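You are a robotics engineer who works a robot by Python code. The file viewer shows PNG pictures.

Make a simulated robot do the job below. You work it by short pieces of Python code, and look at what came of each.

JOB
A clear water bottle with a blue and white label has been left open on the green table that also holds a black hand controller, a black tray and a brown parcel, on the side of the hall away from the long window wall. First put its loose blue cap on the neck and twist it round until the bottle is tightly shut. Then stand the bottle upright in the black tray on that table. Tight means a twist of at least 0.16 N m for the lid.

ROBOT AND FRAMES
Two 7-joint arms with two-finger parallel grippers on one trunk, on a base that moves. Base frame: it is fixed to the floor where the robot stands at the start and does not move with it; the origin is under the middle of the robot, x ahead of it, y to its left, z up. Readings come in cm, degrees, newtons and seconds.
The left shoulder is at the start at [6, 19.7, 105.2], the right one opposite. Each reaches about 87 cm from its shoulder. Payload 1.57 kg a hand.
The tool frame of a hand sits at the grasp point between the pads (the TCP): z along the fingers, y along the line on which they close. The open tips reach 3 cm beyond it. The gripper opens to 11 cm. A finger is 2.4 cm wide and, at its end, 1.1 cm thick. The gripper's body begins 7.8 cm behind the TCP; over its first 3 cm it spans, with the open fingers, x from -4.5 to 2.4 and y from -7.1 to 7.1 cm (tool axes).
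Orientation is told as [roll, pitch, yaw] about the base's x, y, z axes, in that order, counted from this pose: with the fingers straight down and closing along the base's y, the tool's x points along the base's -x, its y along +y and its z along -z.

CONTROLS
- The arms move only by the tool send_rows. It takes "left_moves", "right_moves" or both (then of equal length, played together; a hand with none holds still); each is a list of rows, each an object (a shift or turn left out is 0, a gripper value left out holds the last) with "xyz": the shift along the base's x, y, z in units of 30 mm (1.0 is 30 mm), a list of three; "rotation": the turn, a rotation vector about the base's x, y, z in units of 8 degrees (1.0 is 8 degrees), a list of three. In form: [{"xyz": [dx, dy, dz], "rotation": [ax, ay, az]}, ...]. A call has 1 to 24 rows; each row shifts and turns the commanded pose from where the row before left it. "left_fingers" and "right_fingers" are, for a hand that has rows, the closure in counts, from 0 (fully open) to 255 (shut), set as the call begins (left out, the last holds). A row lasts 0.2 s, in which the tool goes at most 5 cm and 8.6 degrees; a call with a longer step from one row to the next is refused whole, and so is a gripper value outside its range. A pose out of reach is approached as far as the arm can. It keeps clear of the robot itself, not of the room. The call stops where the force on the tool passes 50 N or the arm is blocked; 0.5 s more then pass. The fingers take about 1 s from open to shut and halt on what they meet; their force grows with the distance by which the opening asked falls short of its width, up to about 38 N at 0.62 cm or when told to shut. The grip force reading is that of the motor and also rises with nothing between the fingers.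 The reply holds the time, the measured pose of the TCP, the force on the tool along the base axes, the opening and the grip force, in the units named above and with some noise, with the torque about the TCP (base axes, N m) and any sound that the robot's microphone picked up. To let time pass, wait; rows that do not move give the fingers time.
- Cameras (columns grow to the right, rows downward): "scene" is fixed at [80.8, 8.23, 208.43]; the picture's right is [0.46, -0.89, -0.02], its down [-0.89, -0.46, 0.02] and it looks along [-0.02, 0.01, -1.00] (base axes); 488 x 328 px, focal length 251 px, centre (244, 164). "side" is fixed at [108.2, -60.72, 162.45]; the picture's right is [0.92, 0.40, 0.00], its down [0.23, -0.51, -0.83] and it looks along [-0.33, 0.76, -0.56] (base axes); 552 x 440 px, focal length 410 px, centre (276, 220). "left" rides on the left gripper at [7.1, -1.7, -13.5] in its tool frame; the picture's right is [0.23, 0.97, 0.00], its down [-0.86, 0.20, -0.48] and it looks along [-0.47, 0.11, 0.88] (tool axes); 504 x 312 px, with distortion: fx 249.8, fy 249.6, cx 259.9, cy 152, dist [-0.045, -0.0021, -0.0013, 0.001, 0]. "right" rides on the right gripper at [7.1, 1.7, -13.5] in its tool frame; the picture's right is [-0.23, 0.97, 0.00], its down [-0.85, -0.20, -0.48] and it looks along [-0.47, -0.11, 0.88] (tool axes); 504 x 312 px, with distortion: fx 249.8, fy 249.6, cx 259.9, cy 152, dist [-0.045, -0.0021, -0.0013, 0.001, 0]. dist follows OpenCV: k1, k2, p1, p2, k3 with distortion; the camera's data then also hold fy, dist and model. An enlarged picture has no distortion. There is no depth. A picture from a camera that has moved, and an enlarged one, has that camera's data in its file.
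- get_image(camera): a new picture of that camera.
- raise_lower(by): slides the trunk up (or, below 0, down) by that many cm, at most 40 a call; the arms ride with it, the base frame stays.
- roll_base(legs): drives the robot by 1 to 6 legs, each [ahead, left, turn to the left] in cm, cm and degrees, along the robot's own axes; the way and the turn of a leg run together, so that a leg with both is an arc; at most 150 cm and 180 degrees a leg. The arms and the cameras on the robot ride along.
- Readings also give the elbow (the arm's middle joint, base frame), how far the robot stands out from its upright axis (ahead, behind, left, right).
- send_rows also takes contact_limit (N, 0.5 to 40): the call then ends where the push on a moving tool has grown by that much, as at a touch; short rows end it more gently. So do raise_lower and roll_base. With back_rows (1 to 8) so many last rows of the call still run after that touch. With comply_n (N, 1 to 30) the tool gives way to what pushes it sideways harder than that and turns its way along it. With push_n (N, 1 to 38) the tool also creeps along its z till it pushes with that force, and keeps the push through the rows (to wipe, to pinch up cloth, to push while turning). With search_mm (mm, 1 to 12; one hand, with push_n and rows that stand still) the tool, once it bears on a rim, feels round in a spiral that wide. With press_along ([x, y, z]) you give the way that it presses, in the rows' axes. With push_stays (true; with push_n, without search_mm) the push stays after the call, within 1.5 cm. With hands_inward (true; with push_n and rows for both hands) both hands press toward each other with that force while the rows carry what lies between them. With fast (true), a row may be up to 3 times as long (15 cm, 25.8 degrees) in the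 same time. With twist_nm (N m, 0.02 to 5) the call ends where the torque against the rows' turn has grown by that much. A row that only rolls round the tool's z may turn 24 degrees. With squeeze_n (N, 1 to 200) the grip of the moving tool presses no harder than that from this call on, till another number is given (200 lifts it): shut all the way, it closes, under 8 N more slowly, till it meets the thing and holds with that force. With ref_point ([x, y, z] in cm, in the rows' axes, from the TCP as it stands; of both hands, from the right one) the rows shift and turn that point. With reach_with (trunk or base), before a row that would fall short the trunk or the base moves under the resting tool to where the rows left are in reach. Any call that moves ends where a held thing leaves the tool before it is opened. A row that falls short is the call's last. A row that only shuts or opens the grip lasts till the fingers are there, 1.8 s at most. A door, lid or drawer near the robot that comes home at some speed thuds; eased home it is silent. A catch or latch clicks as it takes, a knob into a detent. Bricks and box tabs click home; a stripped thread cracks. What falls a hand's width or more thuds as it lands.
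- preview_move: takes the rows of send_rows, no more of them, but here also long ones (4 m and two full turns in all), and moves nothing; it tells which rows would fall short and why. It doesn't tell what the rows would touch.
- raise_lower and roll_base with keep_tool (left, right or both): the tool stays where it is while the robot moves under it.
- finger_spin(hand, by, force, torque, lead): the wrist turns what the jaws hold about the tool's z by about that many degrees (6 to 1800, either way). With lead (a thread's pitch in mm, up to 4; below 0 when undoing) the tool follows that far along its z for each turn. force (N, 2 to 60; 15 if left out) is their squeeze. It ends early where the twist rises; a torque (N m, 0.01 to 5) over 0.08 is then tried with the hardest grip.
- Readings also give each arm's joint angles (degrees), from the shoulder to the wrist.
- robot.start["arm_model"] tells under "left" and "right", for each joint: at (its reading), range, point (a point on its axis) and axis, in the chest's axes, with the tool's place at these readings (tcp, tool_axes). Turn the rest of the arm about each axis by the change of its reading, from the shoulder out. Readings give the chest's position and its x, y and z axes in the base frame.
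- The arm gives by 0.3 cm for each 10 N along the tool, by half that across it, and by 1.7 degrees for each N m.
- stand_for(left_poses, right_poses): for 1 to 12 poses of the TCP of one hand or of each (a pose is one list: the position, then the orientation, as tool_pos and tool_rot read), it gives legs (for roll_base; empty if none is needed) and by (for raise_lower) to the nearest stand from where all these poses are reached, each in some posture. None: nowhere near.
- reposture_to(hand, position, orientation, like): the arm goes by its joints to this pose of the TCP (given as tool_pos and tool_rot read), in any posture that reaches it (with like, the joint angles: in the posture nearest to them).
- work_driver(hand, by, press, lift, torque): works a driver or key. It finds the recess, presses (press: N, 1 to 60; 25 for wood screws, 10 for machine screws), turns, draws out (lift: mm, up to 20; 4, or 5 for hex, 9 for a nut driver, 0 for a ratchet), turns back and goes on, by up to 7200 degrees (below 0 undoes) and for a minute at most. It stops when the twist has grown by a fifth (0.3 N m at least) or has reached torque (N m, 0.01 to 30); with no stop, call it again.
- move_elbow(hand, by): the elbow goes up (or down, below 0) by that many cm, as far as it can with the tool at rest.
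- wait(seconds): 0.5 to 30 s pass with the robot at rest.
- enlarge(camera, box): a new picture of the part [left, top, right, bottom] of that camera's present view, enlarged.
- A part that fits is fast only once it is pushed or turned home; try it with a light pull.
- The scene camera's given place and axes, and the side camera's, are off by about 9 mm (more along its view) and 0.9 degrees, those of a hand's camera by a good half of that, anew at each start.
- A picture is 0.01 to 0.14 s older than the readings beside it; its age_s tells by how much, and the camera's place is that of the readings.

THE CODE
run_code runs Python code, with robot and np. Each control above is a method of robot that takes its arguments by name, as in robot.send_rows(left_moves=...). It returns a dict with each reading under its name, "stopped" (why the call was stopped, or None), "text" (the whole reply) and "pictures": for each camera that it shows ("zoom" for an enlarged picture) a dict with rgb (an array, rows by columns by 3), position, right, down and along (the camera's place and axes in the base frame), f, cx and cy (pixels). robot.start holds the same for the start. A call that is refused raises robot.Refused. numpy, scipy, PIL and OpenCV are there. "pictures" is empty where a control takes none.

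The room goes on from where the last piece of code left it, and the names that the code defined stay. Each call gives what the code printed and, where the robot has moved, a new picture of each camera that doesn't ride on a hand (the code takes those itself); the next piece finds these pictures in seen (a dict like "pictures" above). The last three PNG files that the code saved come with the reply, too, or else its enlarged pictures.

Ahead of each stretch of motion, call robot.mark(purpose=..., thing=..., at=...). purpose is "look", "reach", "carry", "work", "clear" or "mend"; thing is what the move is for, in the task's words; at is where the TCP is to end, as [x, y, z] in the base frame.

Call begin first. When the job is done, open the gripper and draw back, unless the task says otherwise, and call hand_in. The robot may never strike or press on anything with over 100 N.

Request:
begin()

```text
The code runs in /workdir/runs/start0.
t: 0.0
left_tool_pos: [43.21, 29.63, 126.12]
left_tool_rot: [0.1, -0.1, 0.0]
left_force: [-0.3, 0.3, 0.1]
left_torque: [0.0, 0.03, -0.03]
left_gripper_width: 10.99
left_grip_force: 0.2
left_joint angles: [14.8, 15.9, 0.0, 48.9, 0.0, 115.1, -14.8]
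left_elbow: [17.59, 22.89, 134.1]
right_tool_pos: [36.24, -11.89, 119.75]
right_tool_rot: [-0.1, 0.1, 0.0]
right_force: [-0.7, 0.7, -0.5]
right_torque: [0.0, 0.02, 0.01]
right_gripper_width: 11.03
right_grip_force: 0.1
right_joint angles: [-2.6, -5.2, 10.6, 87.1, 0.9, 97.9, 13.3]
right_elbow: [7.11, -18.84, 136.34]
trunk travel left (down, up): [-54.7, 44.3]
robot x, y, heading: [-0.21, -0.43, -0.1]
stands out: [47.9, 32.4, 36.7, 30.7]
chest position: [0.15, 0.11, 105.02]
chest axes: [[1.0, 0.0, -0.0015], [0.0, 1.0, -0.0005], [0.0015, 0.0005, 1.0]]
at 0 s; pictures: scene, side
```

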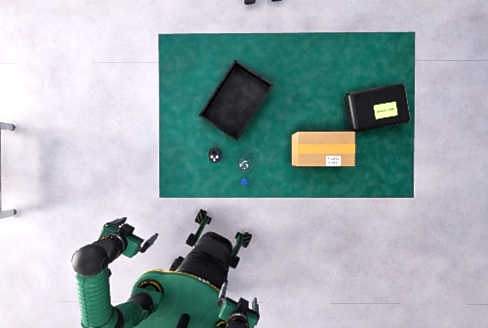

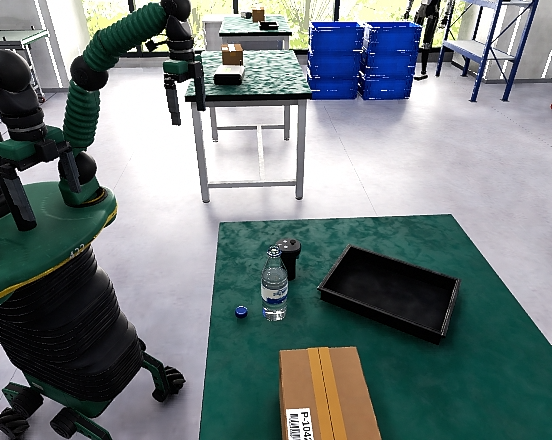

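```python
import json
from PIL import Image
print({k:(v if k!='pictures' else None) for k,v in robot.start.items() if k not in('text',)})
def save(p,name,scale=1):
    im=Image.fromarray(np.asarray(p['rgb']).astype('uint8'))
    if scale!=1: im=im.resize((im.width*scale,im.height*scale),Image.LANCZOS)
    im.save(name)
def zoom(cam,box,name):
    r=robot.enlarge(camera=cam,box=box)
    p=r['pictures']['zoom']; save(p,name)
    print(name,{k:v for k,v in p.items() if k!='rgb'},p['rgb'].shape)
    return p
z1=zoom('scene',[200,135,280,195],'z1.png')
z2=zoom('side',[225,230,325,330],'z2.png')
z3=zoom('side',[300,220,480,360],'z3.png')
```

```text
{'stopped': None, 't': 0.0, 'left_tool_pos': [43.21, 29.63, 126.12], 'left_tool_rot': [0.1, -0.1, 0.0], 'left_force': [-0.3, 0.3, 0.1], 'left_torque': [0.0, 0.03, -0.03], 'left_gripper_width': 10.99, 'left_grip_force': 0.2, 'left_joint angles': [14.8, 15.9, 0.0, 48.9, 0.0, 115.1, -14.8], 'left_elbow': [17.59, 22.89, 134.1], 'right_tool_pos': [36.24, -11.89, 119.75], 'right_tool_rot': [-0.1, 0.1, 0.0], 'right_force': [-0.7, 0.7, -0.5], 'right_torque': [0.0, 0.02, 0.01], 'right_gripper_width': 11.03, 'right_grip_force': 0.1, 'right_joint angles': [-2.6, -5.2, 10.6, 87.1, 0.9, 97.9, 13.3], 'right_elbow': [7.11, -18.84, 136.34], 'trunk travel left (down, up)': [-54.7, 44.3], 'robot x, y, heading': [-0.21, -0.43, -0.1], 'stands out': [47.9, 32.4, 36.7, 30.7], 'chest position': [0.15, 0.11, 105.02], 'chest axes': [[1.0, 0.0, -0.0015], [0.0, 1.0, -0.0005], [0.0015, 0.0005, 1.0]], 'pictures': None, 'arm_model': {'left': {'at': [14.81, 15.87, -0.01, 48.86, 0.01, 115.13, -14.82], 'range': [[-129.0, 129.0], [-18.0, 155.0], [-147.0, 147.0], [2.0, 147.0], [-164.0, 164.0], [-115.0, 115.0], [-172.0, 172.0]], 'point': [[5.85, 19.67, -9.88], [5.84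, 19.66, 0.12], [8.29, 20.31, 9.08], [17.31, 22.69, 29.04], [24.48, 24.59, 36.49], [42.86, 29.45, 45.5], [42.89, 29.46, 38.5]], 'axis': [[-0.0015, -0.0005, 1.0], [-0.2556, 0.9668, 0.0001], [-0.2629, -0.0694, -0.9623], [-0.2558, 0.9667, 0.0002], [-0.8735, -0.2311, -0.4284], [-0.2557, 0.9668, 0.0], [-0.004, -0.0011, 1.0]], 'slides': [False, False, False, False, False, False, False], 'tcp': [42.96, 29.48, 21.2], 'tool_axes': [[-1.0, 0.0001, -0.004], [0.0001, 1.0, 0.0011], [0.004, 0.0011, -1.0]]}, 'right': {'at': [-2.61, -5.15, 10.63, 87.11, 0.93, 97.93, 13.32], 'range': [[-129.0, 129.0], [-18.0, 155.0], [-147.0, 147.0], [2.0, 147.0], [-164.0, 164.0], [-115.0, 115.0], [-172.0, 172.0]], 'point': [[5.85, -19.77, -9.9], [5.84, -19.78, 0.1], [4.99, -19.82, 9.38], [6.44, -19.11, 31.35], [15.49, -16.9, 36.24], [35.76, -12.1, 39.19], [35.77, -12.1, 32.19]], 'axis': [[0.0015, 0.0005, -1.0], [-0.0455, 0.999, 0.0005], [-0.0912, -0.0046, 0.9958], [-0.2283, 0.9735, -0.0164], [0.9635, 0.2283, 0.1399], [-0.2305, 0.9731, -0.0003], [0.002, 0.0002, -1.0]], 'slides': [False, False, False, False, False, False, False], 'tcp': [35.8, -12.1, 14.89], 'tool_axes': [[-1.0, -0.0001, -0.002], [-0.0001, 1.0, 0.0002], [0.002, 0.0002, -1.0]]}}}
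z1.png {'position': array([ 80.8 ,   8.23, 208.43]), 'right': array([ 0.4559, -0.8898, -0.0207]), 'down': array([-0.8897, -0.4563,  0.0172]), 'along': array([-0.0248,  0.0106, -0.9996]), 'f': 1374.0, 'cx': 265.9, 'cy': 158.5, 'age_s': 0.116} (328, 488, 3)
z2.png {'position': array([108.2 , -60.72, 162.45]), 'right': array([0.9155, 0.4024, 0.    ]), 'down': array([ 0.2253, -0.5125, -0.8286]), 'along': array([-0.3334,  0.7585, -0.5599]), 'f': 1806.0, 'cx': 280.4, 'cy': -44.0, 'age_s': 0.119} (440, 552, 3)
z3.png {'position': array([108.2 , -60.72, 162.45]), 'right': array([0.9155, 0.4024, 0.    ]), 'down': array([ 0.2253, -0.5125, -0.8286]), 'along': array([-0.3334,  0.7585, -0.5599]), 'f': 1258.8, 'cx': -73.6, 'cy': 5.3, 'age_s': 0.119} (440, 552, 3)
at 0 s; pictures: z1.png, z2.png, z3.png
```

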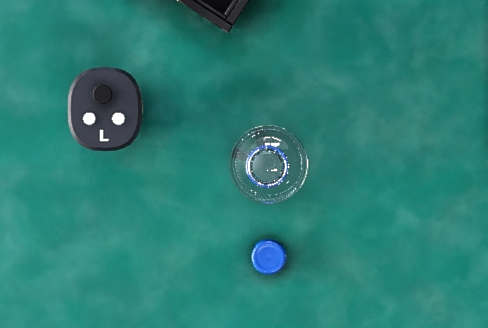

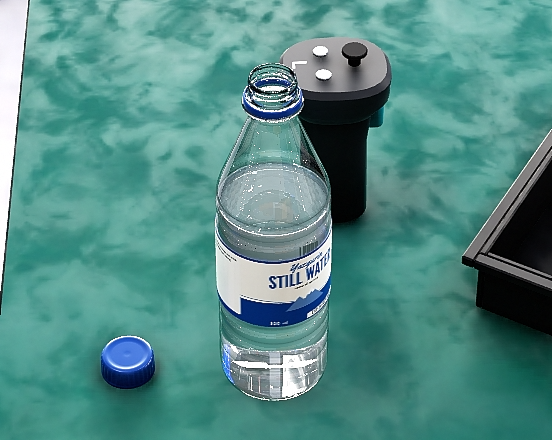

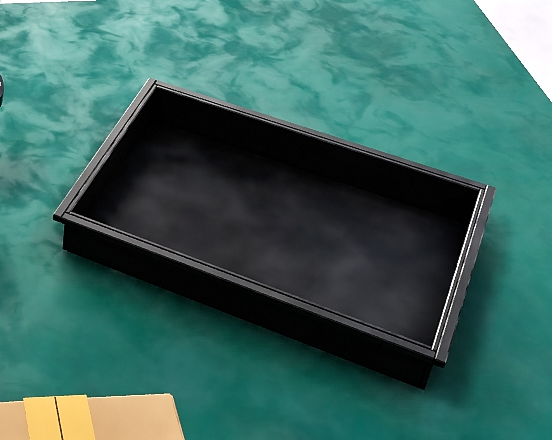

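```python
import cv2
from scipy.spatial.transform import Rotation as Rot
np.set_printoptions(precision=2,suppress=True)
def ray(p,u,v):
    if 'dist' in p and p['dist'] is not None:
        K=np.array([[p['f'],0,p['cx']],[0,p.get('fy',p['f']),p['cy']],[0,0,1.]])
        x,y=cv2.undistortPoints(np.array([[[u,v]]],float),K,np.array(p['dist'],float))[0,0]
    else:
        x,y=(u-p['cx'])/p['f'],(v-p['cy'])/p['f']
    d=np.array(p['along'])+x*np.array(p['right'])+y*np.array(p['down'])
    return np.array(p['position'],float),d/np.linalg.norm(d)
def tri(*rs):
    A=np.zeros((3,3));b=np.zeros(3)
    for o,d in rs:
        M=np.eye(3)-np.outer(d,d);A+=M;b+=M@o
    x=np.linalg.solve(A,b)
    return x,[round(float(np.linalg.norm(np.cross(x-o,d))),2) for o,d in rs]
def onz(p,u,v,z):
    o,d=ray(p,u,v);return o+d*(z-o[2])/d[2]
def proj(p,X):
    d=np.array(X,float)-np.array(p['position']);z=d@p['along'];x=d@p['right']/z;y=d@p['down']/z
    if 'dist' in p and p['dist'] is not None:
        k1,k2,p1,p2,k3=p['dist'];r2=x*x+y*y;s=1+k1*r2+k2*r2*r2
        x,y=x*s+2*p1*x*y+p2*(r2+2*x*x),y*s+p1*(r2+2*y*y)+2*p2*x*y
    return np.array([p['cx']+p['f']*x,p['cy']+p.get('fy',p['f'])*y])
S=robot.start['pictures']['scene'];D=robot.start['pictures']['side']
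print('cap top',tri(ray(z1,268,257),ray(z2,127,353)))
print('neck top',tri(ray(z1,267,166),ray(z2,272,76)))
print('ctrl stick',tri(ray(z1,102,93),ray(z2,354,49)))
print('ctrl btn',tri(ray(z1,89,119),ray(z2,320,51)),tri(ray(z1,118,119),ray(z2,323,74)))
print('table corner',tri(ray(S,160,197),ray(D,219,222)),tri(ray(S,159,34),ray(D,452,214)))
z4=zoom('scene',[180,50,300,150],'z4.png')
z5=zoom('scene',[150,20,430,210],'z5.png')
save(D,'D.png',2)
```

```text
cap top (array([69.51,  5.17, 82.61]), [0.23, 0.23])
neck top (array([ 77.44,   8.89, 103.3 ]), [0.3, 0.3])
ctrl stick (array([76.33, 23.95, 94.38]), [0.29, 0.29])
ctrl btn (array([73.91, 24.09, 93.39]), [0.23, 0.23]) (array([75.02, 21.91, 93.44]), [0.23, 0.23])
table corner (array([42.73, 39.83, 81.56]), [0.44, 0.44]) (array([116.4 ,  77.5 ,  81.76]), [0.03, 0.03])
z4.png {'position': array([ 80.8 ,   8.23, 208.43]), 'right': array([ 0.46, -0.89, -0.02]), 'down': array([-0.89, -0.46,  0.02]), 'along': array([-0.02,  0.01, -1.  ]), 'f': 824.4, 'cx': 257.1, 'cy': 373.9, 'age_s': 0.116} (328, 488, 3)
z5.png {'position': array([ 80.8 ,   8.23, 208.43]), 'right': array([ 0.46, -0.89, -0.02]), 'down': array([-0.89, -0.46,  0.02]), 'along': array([-0.02,  0.01, -1.  ]), 'f': 433.9, 'cx': 164.6, 'cy': 248.6, 'age_s': 0.116} (328, 488, 3)
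at 0 s; pictures: z4.png, z5.png, D.png
```

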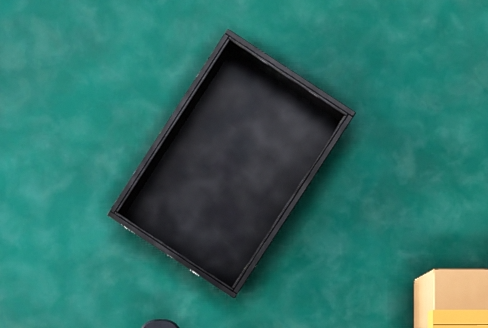

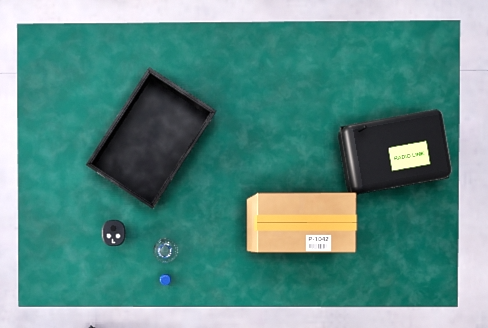

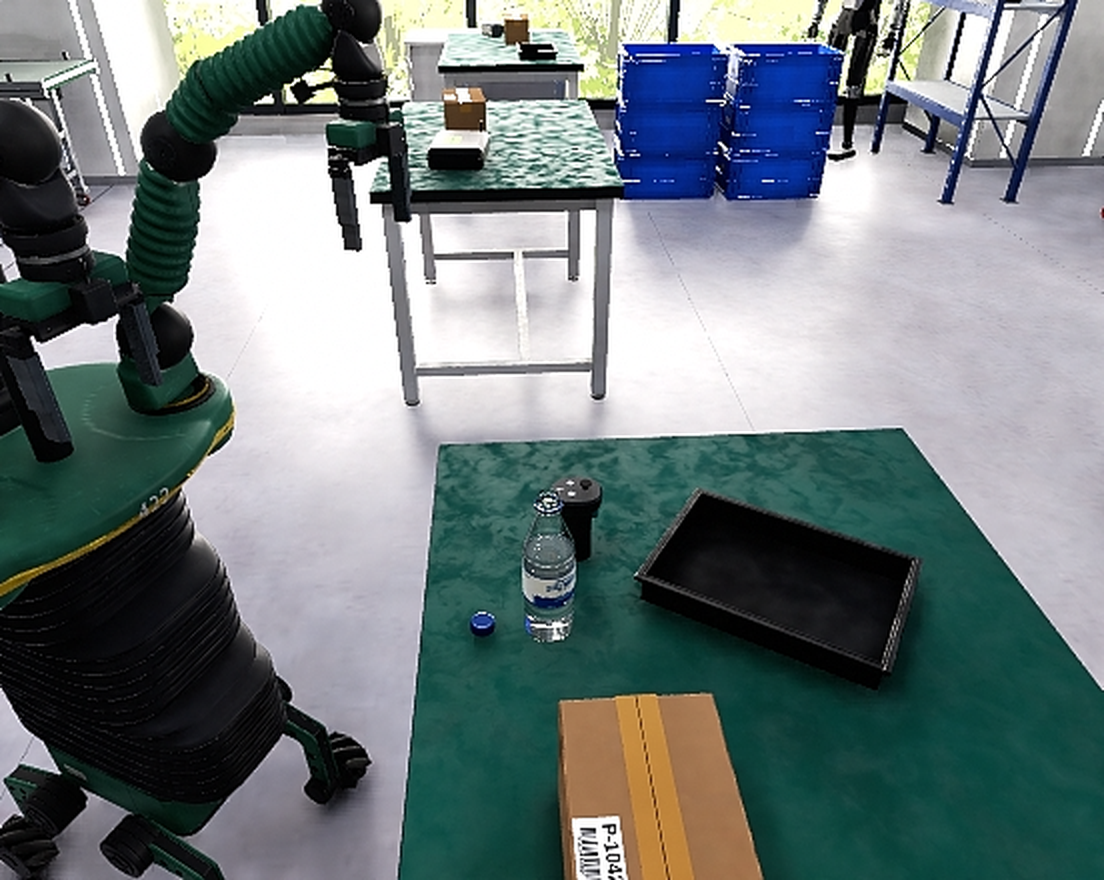

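```python
for n,a,b in [('nearL',(108,214),(150,79)),('nearR',(235,296),(53,217)),('farR',(355,113),(446,364)),('farL',(228,30),(495,187))]:
    print('tray',n,tri(ray(z4,*a),ray(z3,*b)))
print('parcel',tri(ray(z5,258,193),ray(D,712/2,694/2)),tri(ray(z5,258,253),ray(D,560/2,701/2)))
def pic(cam,name=None,scale=2):
    r=robot.get_image(camera=cam);p=r['pictures'][cam]
    if name: save(p,name,scale)
    return p
L0=pic('left','L0.png');R0=pic('right','R0.png')
print({k:v for k,v in L0.items() if k!='rgb'})
z6=zoom('scene',[60,190,280,328],'z6.png')
```

```text
tray nearL (array([88.59, 40.04, 85.9 ]), [0.23, 0.23])
tray nearR (array([86.22, 17.61, 85.75]), [0.37, 0.37])
tray farR (array([118.65,  14.24,  85.81]), [0.01, 0.01])
tray farL (array([120.87,  36.44,  86.26]), [0.04, 0.04])
parcel (array([101.48,  -5.5 ,  96.12]), [0.23, 0.23]) (array([ 87.93, -12.52,  96.28]), [0.06, 0.06])
{'position': array([ 36.15,  27.97, 139.58]), 'right': array([-0.23,  0.97, -0.  ]), 'down': array([0.85, 0.2 , 0.48]), 'along': array([ 0.47,  0.11, -0.88]), 'f': 249.8, 'cx': 259.9, 'cy': 152.0, 'fy': 249.6, 'dist': array([-0.04, -0.  , -0.  ,  0.  ,  0.  ]), 'model': 'radial', 'age_s': 0.119}
z6.png {'position': array([ 80.8 ,   8.23, 208.43]), 'right': array([ 0.46, -0.89, -0.02]), 'down': array([-0.89, -0.46,  0.02]), 'along': array([-0.02,  0.01, -1.  ]), 'f': 557.5, 'cx': 408.1, 'cy': -35.8, 'age_s': 0.116} (328, 488, 3)
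at 0 s; pictures: L0.png, R0.png, z6.png
```

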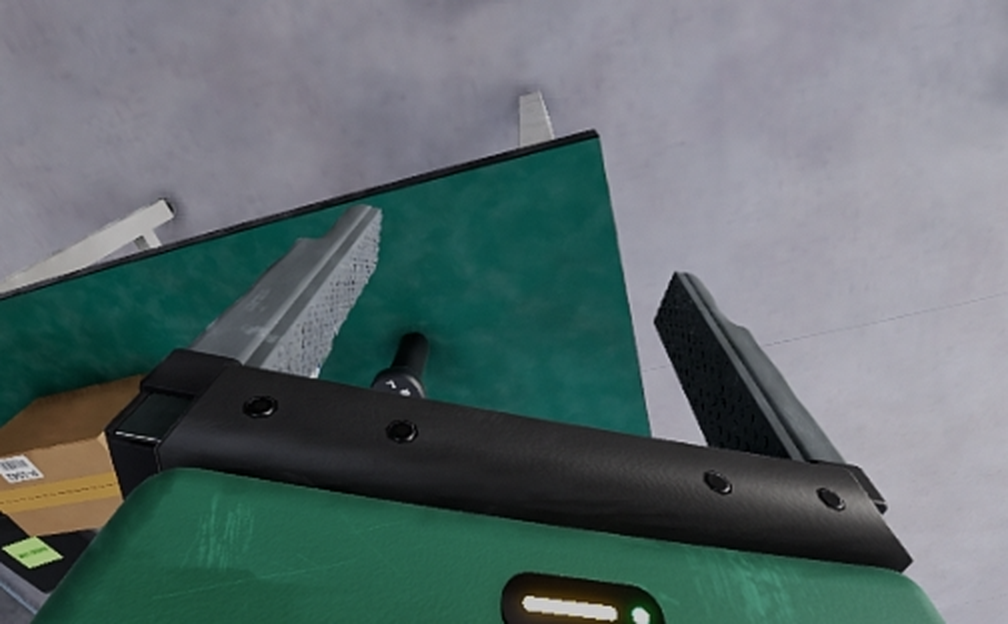

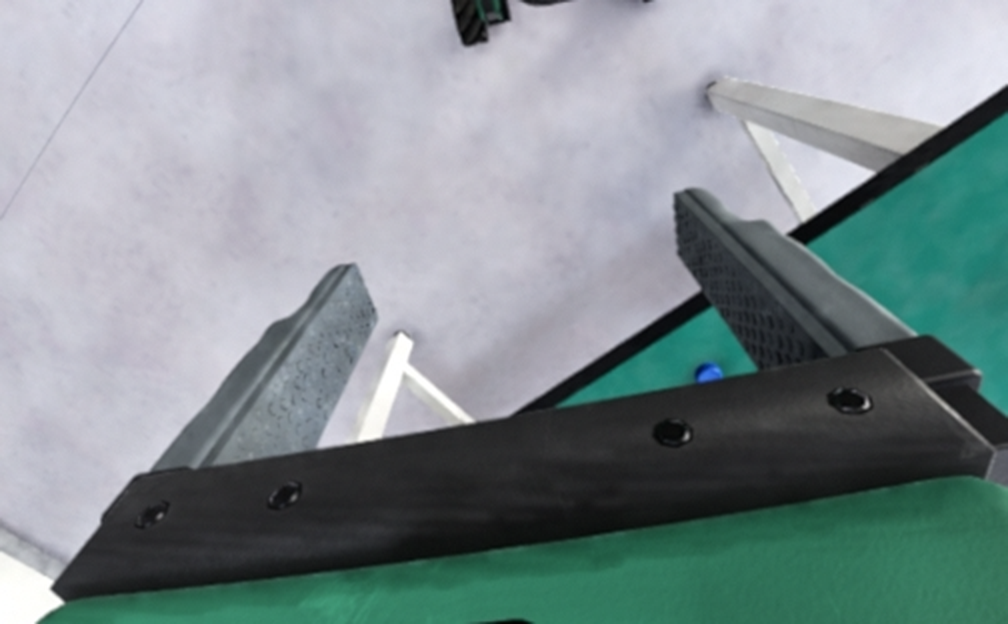

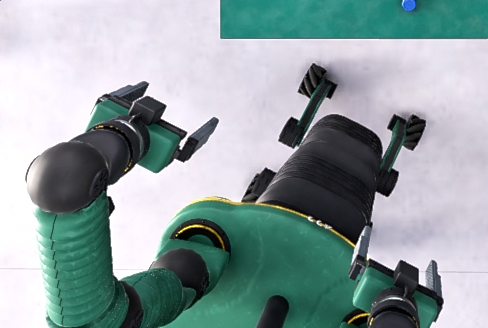

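```python
g1=zoom('side',[120,10,260,135],'g1.png');save(g1,'g1.png',2)
g2=zoom('side',[0,100,130,240],'g2.png');save(g2,'g2.png',2)
g3=zoom('scene',[85,208,170,265],'g3.png');save(g3,'g3.png',2)
```

```text
g1.png {'position': array([108.2 , -60.72, 162.45]), 'right': array([0.92, 0.4 , 0.  ]), 'down': array([ 0.23, -0.51, -0.83]), 'along': array([-0.33,  0.76, -0.56]), 'f': 1444.8, 'cx': 578.7, 'cy': 739.2, 'age_s': 0.119} (440, 552, 3)
g2.png {'position': array([108.2 , -60.72, 162.45]), 'right': array([0.92, 0.4 , 0.  ]), 'down': array([ 0.23, -0.51, -0.83]), 'along': array([-0.33,  0.76, -0.56]), 'f': 1290.0, 'cx': 867.4, 'cy': 377.1, 'age_s': 0.119} (440, 552, 3)
g3.png {'position': array([ 80.8 ,   8.23, 208.43]), 'right': array([ 0.46, -0.89, -0.02]), 'down': array([-0.89, -0.46,  0.02]), 'along': array([-0.02,  0.01, -1.  ]), 'f': 1443.0, 'cx': 912.8, 'cy': -252.2, 'age_s': 0.116} (328, 488, 3)
at 0 s; pictures: g1.png, g2.png, g3.png
```

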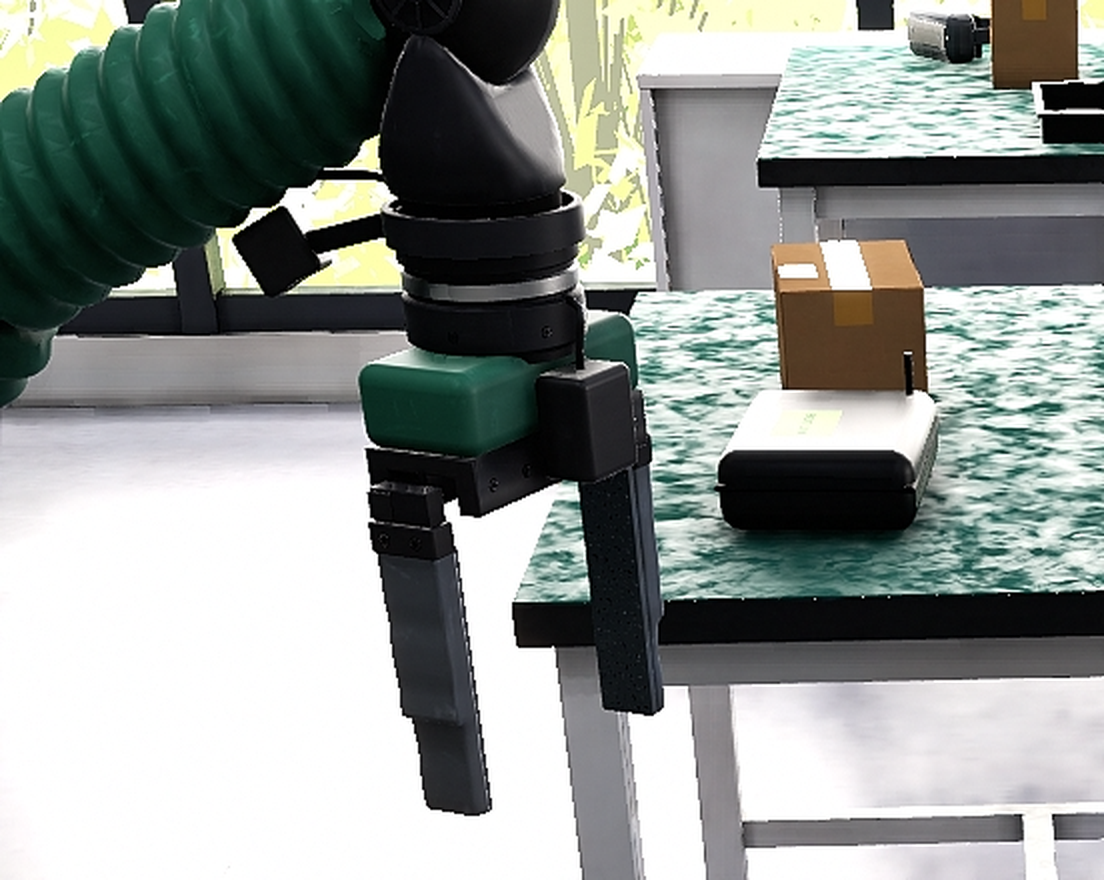

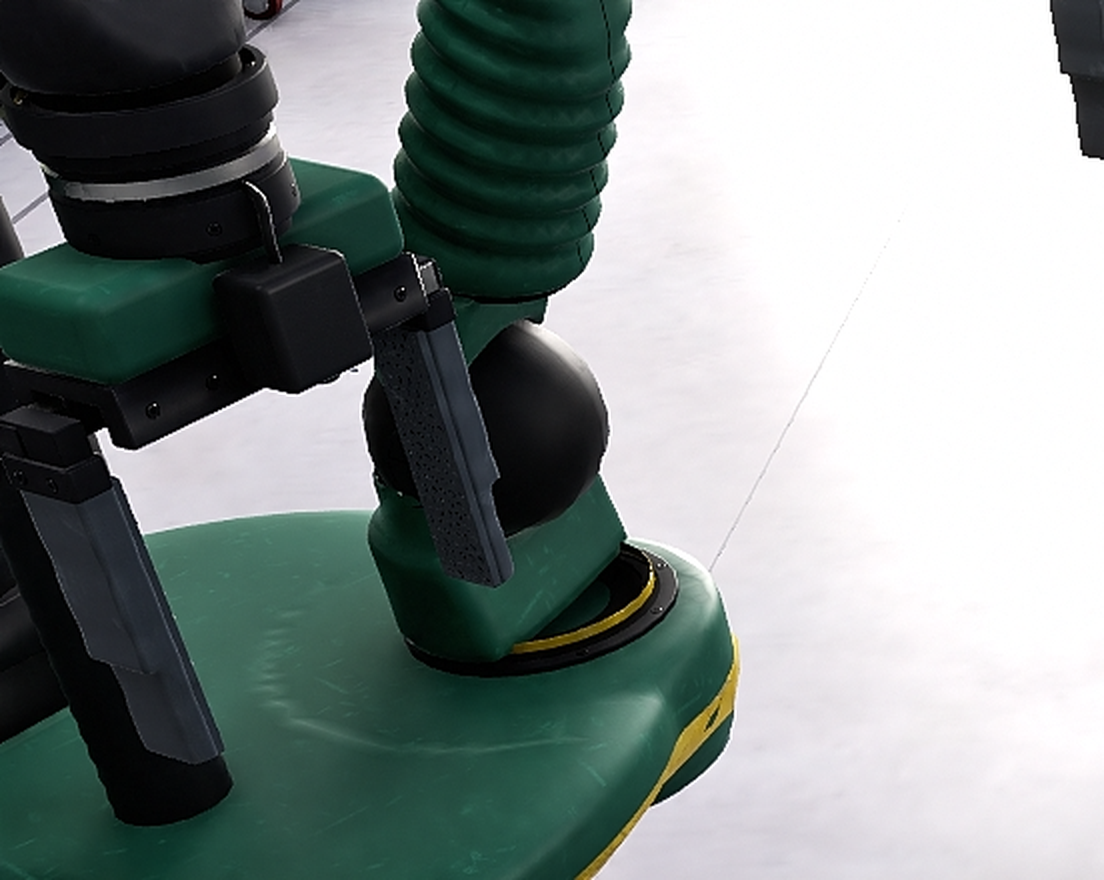

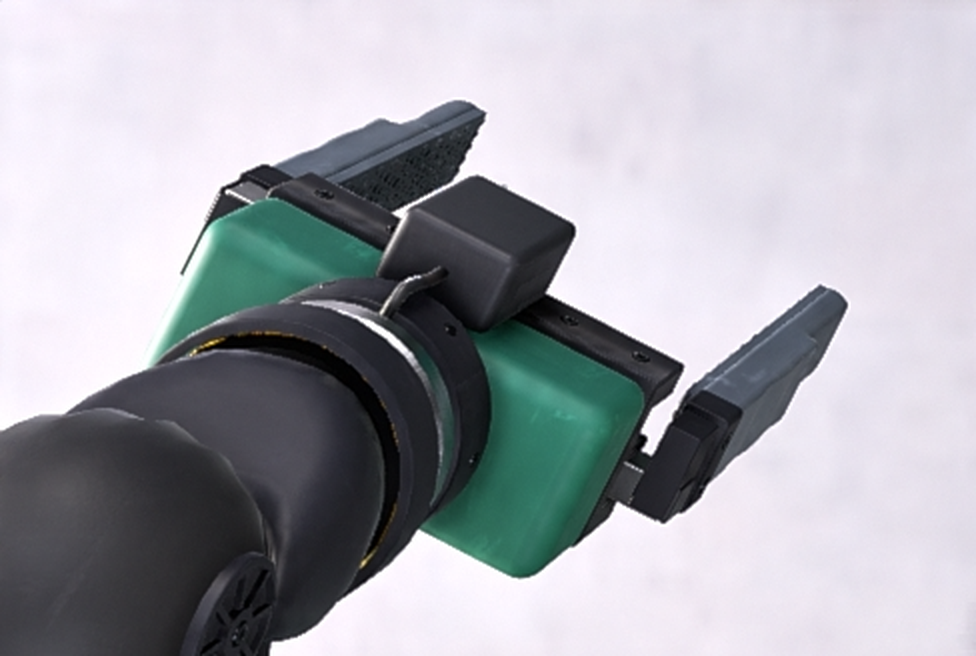

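```python
from scipy.optimize import least_squares
AM=robot.start['arm_model']
R0T=np.diag([-1.,1,-1])
def Rtool(rpy): return Rot.from_euler('xyz',rpy,degrees=True).as_matrix()@R0T
def rpy_of(R): return Rot.from_matrix(R@R0T.T).as_euler('xyz',degrees=True)
def fk(h,q):
    m=AM[h];R=np.eye(3);t=np.zeros(3);pts=[]
    for i in range(7):
        a=np.array(m['axis'][i]);a=a/np.linalg.norm(a);p=np.array(m['point'][i])
        pts.append(R@p+t)
        Ri=Rot.from_rotvec(a*np.radians(q[i]-m['at'][i])).as_matrix()
        t=t+R@(p-Ri@p);R=R@Ri
    return R@np.array(m['tcp'])+t,R@np.array(m['tool_axes']).T,pts
def ik(h,P,Rw,base,cz,q0):
    Rb=Rot.from_euler('z',base[2],degrees=True).as_matrix();c=np.array([base[0],base[1],cz])
    p=Rb.T@(np.array(P)-c);R=Rb.T@Rw;rg=np.array(AM[h]['range'])
    def f(q):
        a,b,_=fk(h,q);return np.r_[a-p,20*Rot.from_matrix(b@R.T).as_rotvec(),0.002*(q-q0)]
    s=least_squares(f,np.clip(q0,rg[:,0]+.1,rg[:,1]-.1),bounds=(rg[:,0],rg[:,1]))
    return s.x,np.linalg.norm(s.fun[:6]),[Rb@x+c for x in fk(h,s.x)[2]]
B=np.array([77.4,8.9]);W=np.array([np.cos(np.radians(27)),np.sin(np.radians(27))]);U=np.array([W[1],-W[0]])
for dist,du in [(50,0),(50,4),(53,4)]:
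    base=np.r_[B-dist*W+du*U,27];print('base',base)
    for h,P,r in [('left',[69.5,5.2,110],[0,0,27]),('left',[69.5,5.2,84.3],[0,0,27]),('left',[77.4,8.9,110],[0,0,27]),('left',[77.4,8.9,105],[0,0,27]),('left',[77.4,8.9,105],[0,0,150]),
                  ('right',[77.4-7.5,8.9-9,96],[0,-65,50]),('right',[77.4,8.9,91],[0,-65,50]),('right',[99,27,99],[0,-65,50]),('right',[99,27,91],[0,-65,50])]:
        q,e,pts=ik(h,P,Rtool(r),base,105,np.array(AM[h]['at']))
        print(h,P,r,q.round(0),round(e,2),'elbow',pts[3].round(0))
print(onz(z6,300,213,93),onz(z6,345,117,45),onz(z6,315,66,5),onz(z6,420,117,5))
print('leg',onz(L0,265,47,0),onz(R0,358,44,0),onz(R0,201,168,0),onz(L0,83,103,0))
```

```text
base [ 32.85 -13.8   27.  ]
left [69.5, 5.2, 110] [0, 0, 27] [-15.  11.  17.  87.  -3.  82.  31.] 0.0 elbow [ 38.   7. 135.]
left [69.5, 5.2, 84.3] [0, 0, 27] [-26.  29.   3. 112.  -2.  39.  31.] 0.0 elbow [ 47.   6. 130.]
left [77.4, 8.9, 110] [0, 0, 27] [-19.  27.   8.  63.  -3.  89.  26.] 0.0 elbow [ 46.   8. 131.]
left [77.4, 8.9, 105] [0, 0, 27] [-19.  27.   8.  73.  -4.  80.  26.] 0.0 elbow [ 46.   8. 131.]
left [77.4, 8.9, 105] [0, 0, 150] [-34.  28. -15.  73.   7.  80. 142.] 0.0 elbow [ 47.   5. 131.]
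right [69.9, -0.09999999999999964, 96] [0, -65, 50] [ 30.  -6.  57. 147.   7. -13.  -1.] 7.35 elbow [ 46. -26. 136.]
right [77.4, 8.9, 91] [0, -65, 50] [-17.  28.   8. 142.   4. -55.  -5.] 0.0 elbow [ 59. -16. 131.]
right [99, 27, 99] [0, -65, 50] [-14.  50.   7.  72.  -9.  -6.   2.] 0.0 elbow [ 66. -11. 122.]
right [99, 27, 91] [0, -65, 50] [-15.  58.   6.  72.  -7. -15.   0.] 0.0 elbow [ 68.  -9. 118.]
base [ 34.67 -17.36  27.  ]
left [69.5, 5.2, 110] [0, 0, 27] [-9.  8. 16. 91. -2. 81. 25.] 0.0 elbow [ 38.   4. 135.]
left [69.5, 5.2, 84.3] [0, 0, 27] [-21.  27.   3. 116.  -2.  37.  25.] 0.0 elbow [ 48.   4. 131.]
left [77.4, 8.9, 110] [0, 0, 27] [-14.  24.   8.  69.  -3.  88.  22.] 0.0 elbow [ 46.   6. 132.]
left [77.4, 8.9, 105] [0, 0, 27] [-14.  24.   8.  78.  -3.  78.  22.] 0.0 elbow [ 47.   6. 132.]
left [77.4, 8.9, 105] [0, 0, 150] [-29.  24. -14.  78.   6.  79. 138.] 0.0 elbow [ 47.   3. 132.]
right [69.9, -0.09999999999999964, 96] [0, -65, 50] [ 11.   5.  56. 147.  52. -34. -36.] 5.75 elbow [ 53. -28. 136.]
right [77.4, 8.9, 91] [0, -65, 50] [-27.  29.   6. 139.  12. -53.  -6.] 0.0 elbow [ 59. -18. 131.]
right [99, 27, 99] [0, -65, 50] [-23.  53.  -0.  66.  -5.  -4.   4.] 0.0 elbow [ 66. -12. 121.]
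right [99, 27, 91] [0, -65, 50] [-23.  61.  -0.  66.  -2. -12.   1.] 0.0 elbow [ 67. -10. 117.]
base [ 31.99 -18.73  27.  ]
left [69.5, 5.2, 110] [0, 0, 27] [-11.  13.  13.  85.  -3.  83.  24.] 0.0 elbow [ 38.   3. 135.]
left [69.5, 5.2, 84.3] [0, 0, 27] [-20.  31.   3. 110.  -2.  40.  23.] 0.0 elbow [ 47.   4. 130.]
left [77.4, 8.9, 110] [0, 0, 27] [-15.  31.   5.  58.  -3.  91.  20.] 0.0 elbow [ 47.   5. 130.]
left [77.4, 8.9, 105] [0, 0, 27] [-15.  30.   6.  68.  -3.  82.  20.] 0.0 elbow [ 47.   5. 130.]
left [77.4, 8.9, 105] [0, 0, 150] [-29.  31. -18.  68.   9.  82. 136.] 0.0 elbow [ 47.   2. 130.]
right [69.9, -0.09999999999999964, 96] [0, -65, 50] [  5.   9.  42. 147.  31. -35. -23.] 4.1 elbow [ 52. -29. 135.]
right [77.4, 8.9, 91] [0, -65, 50] [-25.  31.   5. 133.   9. -49.  -6.] 0.0 elbow [ 58. -19. 130.]
right [99, 27, 99] [0, -65, 50] [-20.  59.   4.  53.  -9.   2.   5.] 0.0 elbow [ 66. -13. 118.]
right [99, 27, 91] [0, -65, 50] [-21.  67.   2.  53.  -6.  -5.   3.] 0.0 elbow [ 66. -11. 114.]
[21.18  5.83 93.  ] [28.07  5.97 45.  ] [26.84 23.77  5.  ] [ 27.88 -19.05   5.  ]
leg [49.17 33.69  0.  ] [51.04 34.47  0.  ] [102.39 -65.66   0.  ] [102.25 -63.87   0.  ]
at 0 s; pictures: none, as the robot has not moved
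```

```python
base=np.r_[B-52*W+3*U,27];print(base)
for h,P,r in [('left',[69.5,5.2,84.3],[0,0,27]),('left',[77.4,8.9,110],[0,0,27]),('left',[77.4,8.9,105],[0,0,150]),
              ('right',[75,-12,108],[0,-40,65]),('right',[77.4-1.6,8.9-9,95.5],[0,-65,80]),('right',[77.4,8.9,91],[0,-65,80]),('right',[77.4,8.9,99],[0,-65,80]),('right',[99,27,99],[0,-65,55]),('right',[99,27,91],[0,-65,55])]:
    q,e,pts=ik(h,P,Rtool(r),base,105,np.array(AM[h]['at']))
    print(h,P,r,q.round(0),round(e,2),'elbow',pts[3].round(0),'wrist',pts[5].round(0))
print(robot.stand_for(left_poses=[[69.5,5.2,84.3,0,0,27],[77.4,8.9,110,0,0,27]],right_poses=[[75.8,0,95.5,0,-65,80],[99,27,91,0,-65,55]])['text'])
```

```text
[ 32.43 -17.38  27.  ]
left [69.5, 5.2, 84.3] [0, 0, 27] [-21.  30.   3. 111.  -2.  39.  25.] 0.0 elbow [ 47.   4. 130.] wrist [ 70.   5. 109.]
left [77.4, 8.9, 110] [0, 0, 27] [-16.  29.   6.  61.  -3.  90.  22.] 0.0 elbow [ 47.   6. 131.] wrist [ 77.   9. 134.]
left [77.4, 8.9, 105] [0, 0, 150] [-31.  29. -17.  71.   8.  81. 137.] 0.0 elbow [ 47.   3. 131.] wrist [ 77.   9. 129.]
right [75, -12, 108] [0, -40, 65] [ 11. -18.  -0. 132.  42.  48. -74.] 0.59 elbow [ 41. -34. 136.] wrist [ 69. -26. 127.]
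right [75.80000000000001, -0.09999999999999964, 95.5] [0, -65, 80] [  -8.   19.  -13.  141.  112.   59. -157.] 0.01 elbow [ 58. -25. 133.] wrist [ 72. -22. 106.]
right [77.4, 8.9, 91] [0, -65, 80] [ 26.  41.  40. 128. -49. -35.  -4.] 0.0 elbow [ 69. -30. 127.] wrist [ 74. -13. 101.]
right [77.4, 8.9, 99] [0, -65, 80] [ -20.   20.  -12.  128.  117.   48. -145.] 0.01 elbow [ 56. -23. 133.] wrist [ 74. -13. 109.]
right [99, 27, 99] [0, -65, 55] [-10.  58.  20.  59. -15.   1.  -3.] 0.0 elbow [ 68. -15. 119.] wrist [ 86.   9. 109.]
right [99, 27, 91] [0, -65, 55] [-11.  66.  17.  59. -17.  -7.  -1.] 0.0 elbow [ 69. -13. 115.] wrist [ 86.   9. 101.]
legs: [[37.5, 0.0, 0.0]]
by: 0.0
at 0 s; pictures: scene, side
```

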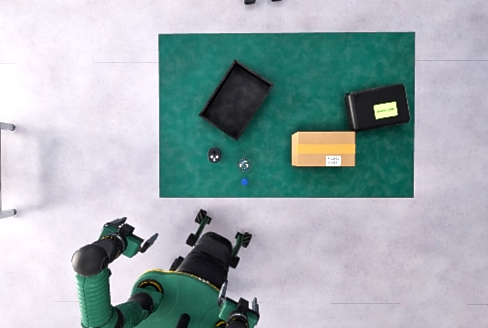

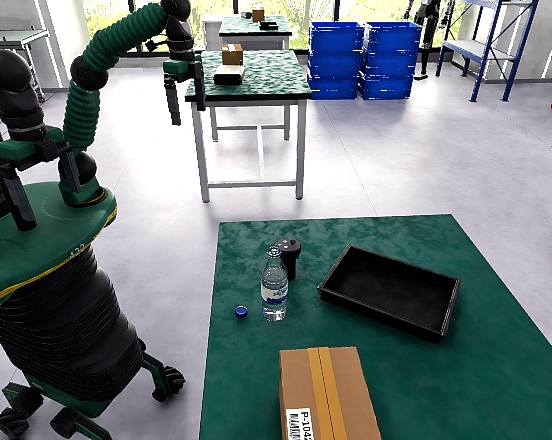

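```python
def Z(cam,box,name=None,scale=2):
    r=robot.enlarge(camera=cam,box=[int(round(b)) for b in box]);p=r['pictures']['zoom'];p['cam']=cam
    if name: save(p,name,scale)
    return p
L0a=Z('left',[150,50,370,200]);R0a=Z('right',[300,80,440,200])
st0=robot.start
th=np.radians(27);V=np.array([[np.sin(th)/th,-(1-np.cos(th))/th],[(1-np.cos(th))/th,np.sin(th)/th]])
leg=np.linalg.solve(V,base[:2]);print(leg)
Rb=Rot.from_euler('z',27,degrees=True).as_matrix()
at=Rb@np.array(st0['left_tool_pos'])+np.r_[base[:2],0]
robot.mark(purpose='reach',thing='blue cap',at=at.round(1).tolist())
st=robot.roll_base(legs=[[float(leg[0]),float(leg[1]),27]]);print(st['text']);st1=st
L1=pic('left','L1.png');R1=pic('right','R1.png')
```

```text
[ 27.73 -24.7 ]
t: 3.0
left_tool_pos: [58.32, 27.98, 126.03]
left_tool_rot: [0.1, 0.0, 27.0]
left_force: [0.4, 0.3, 0.2]
left_torque: [-0.03, 0.0, -0.01]
left_gripper_width: 10.99
left_grip_force: 0.1
left_joint angles: [14.8, 15.9, 0.0, 48.9, 0.0, 115.2, -14.8]
left_elbow: [38.37, 10.38, 134.04]
right_tool_pos: [70.78, -12.35, 119.62]
right_tool_rot: [-0.1, 0.1, 26.9]
right_force: [0.2, -0.3, -0.4]
right_torque: [0.01, 0.02, 0.01]
right_gripper_width: 11.03
right_grip_force: 0.2
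right_joint angles: [-2.6, -5.1, 10.7, 87.1, 0.9, 98.0, 13.4]
right_elbow: [47.79, -32.1, 136.48]
trunk travel left (down, up): [-54.7, 44.3]
robot x, y, heading: [32.83, -18.05, 27.1]
stands out: [47.9, 31.3, 36.7, 30.5]
chest position: [33.2, -17.87, 105.08]
chest axes: [[0.8917, 0.4526, -0.0013], [-0.4526, 0.8917, -0.0006], [0.0009, 0.0011, 1.0]]
at 3 s; pictures: scene, side, L1.png, R1.png
```

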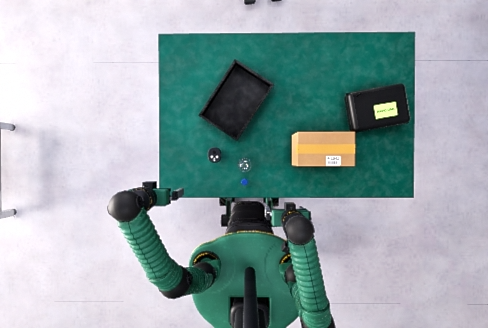

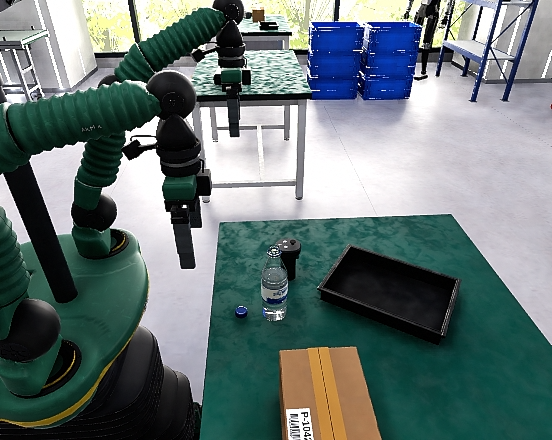

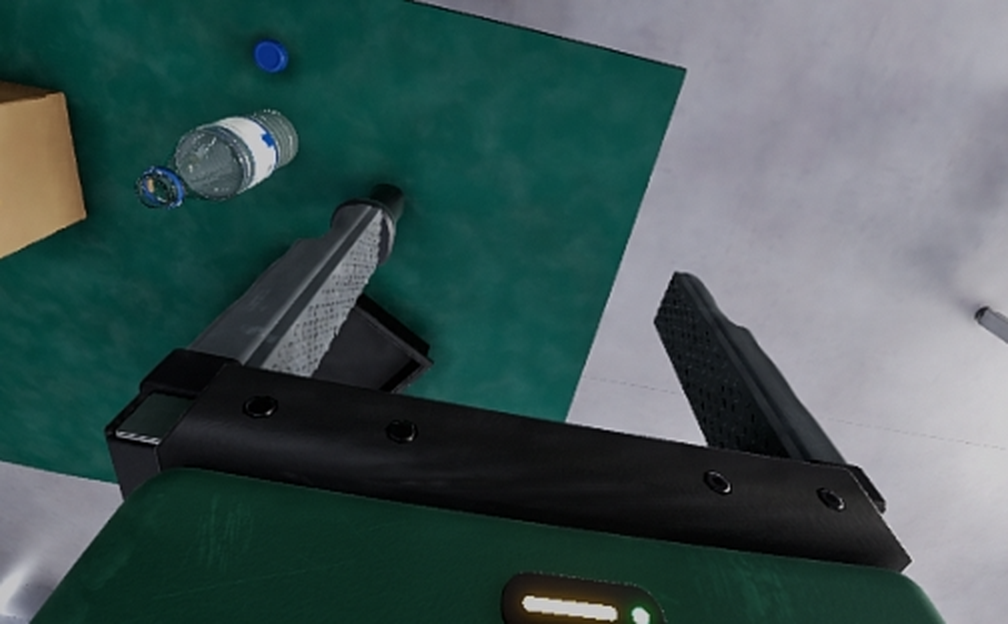

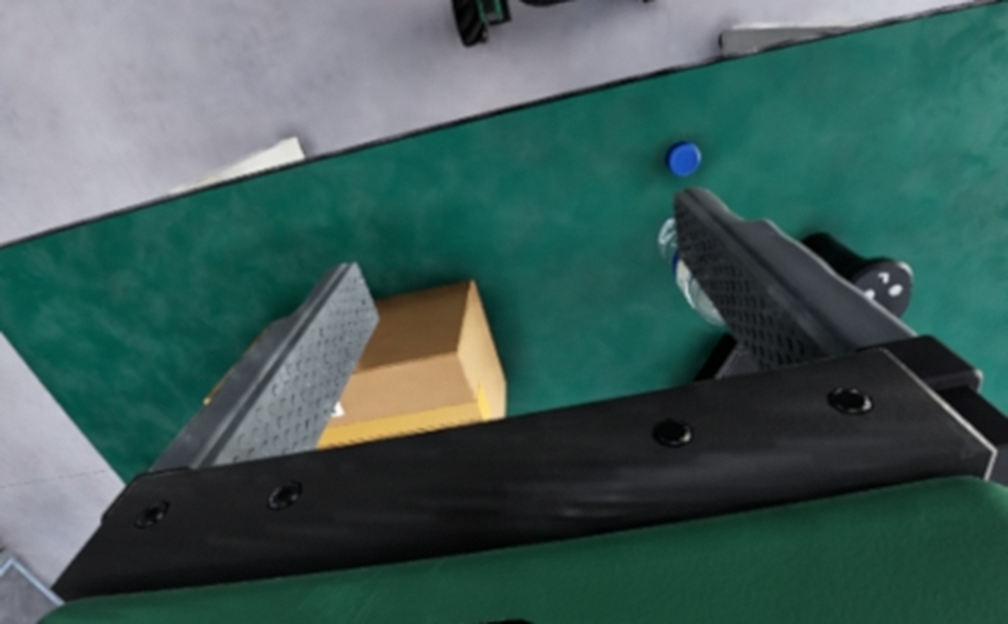

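```python
L1a=Z('left',[55,10,175,115],'a.png');R1a=Z('right',[320,60,470,165],'b.png');D1a=Z('side',[150,170,260,280],'c.png')
print(tri(ray(L1,134,28),ray(R1,342.5,79.5)))
print(tri(ray(L1,134,28),ray(R1,342.5,79.5),ray(R0,354.5,186.5)))
```

```text
(array([70.58,  4.42, 83.09]), [0.1, 0.1])
(array([70.61,  4.36, 82.93]), [0.12, 0.14, 0.13])
at 3 s; pictures: a.png, b.png, c.png
```

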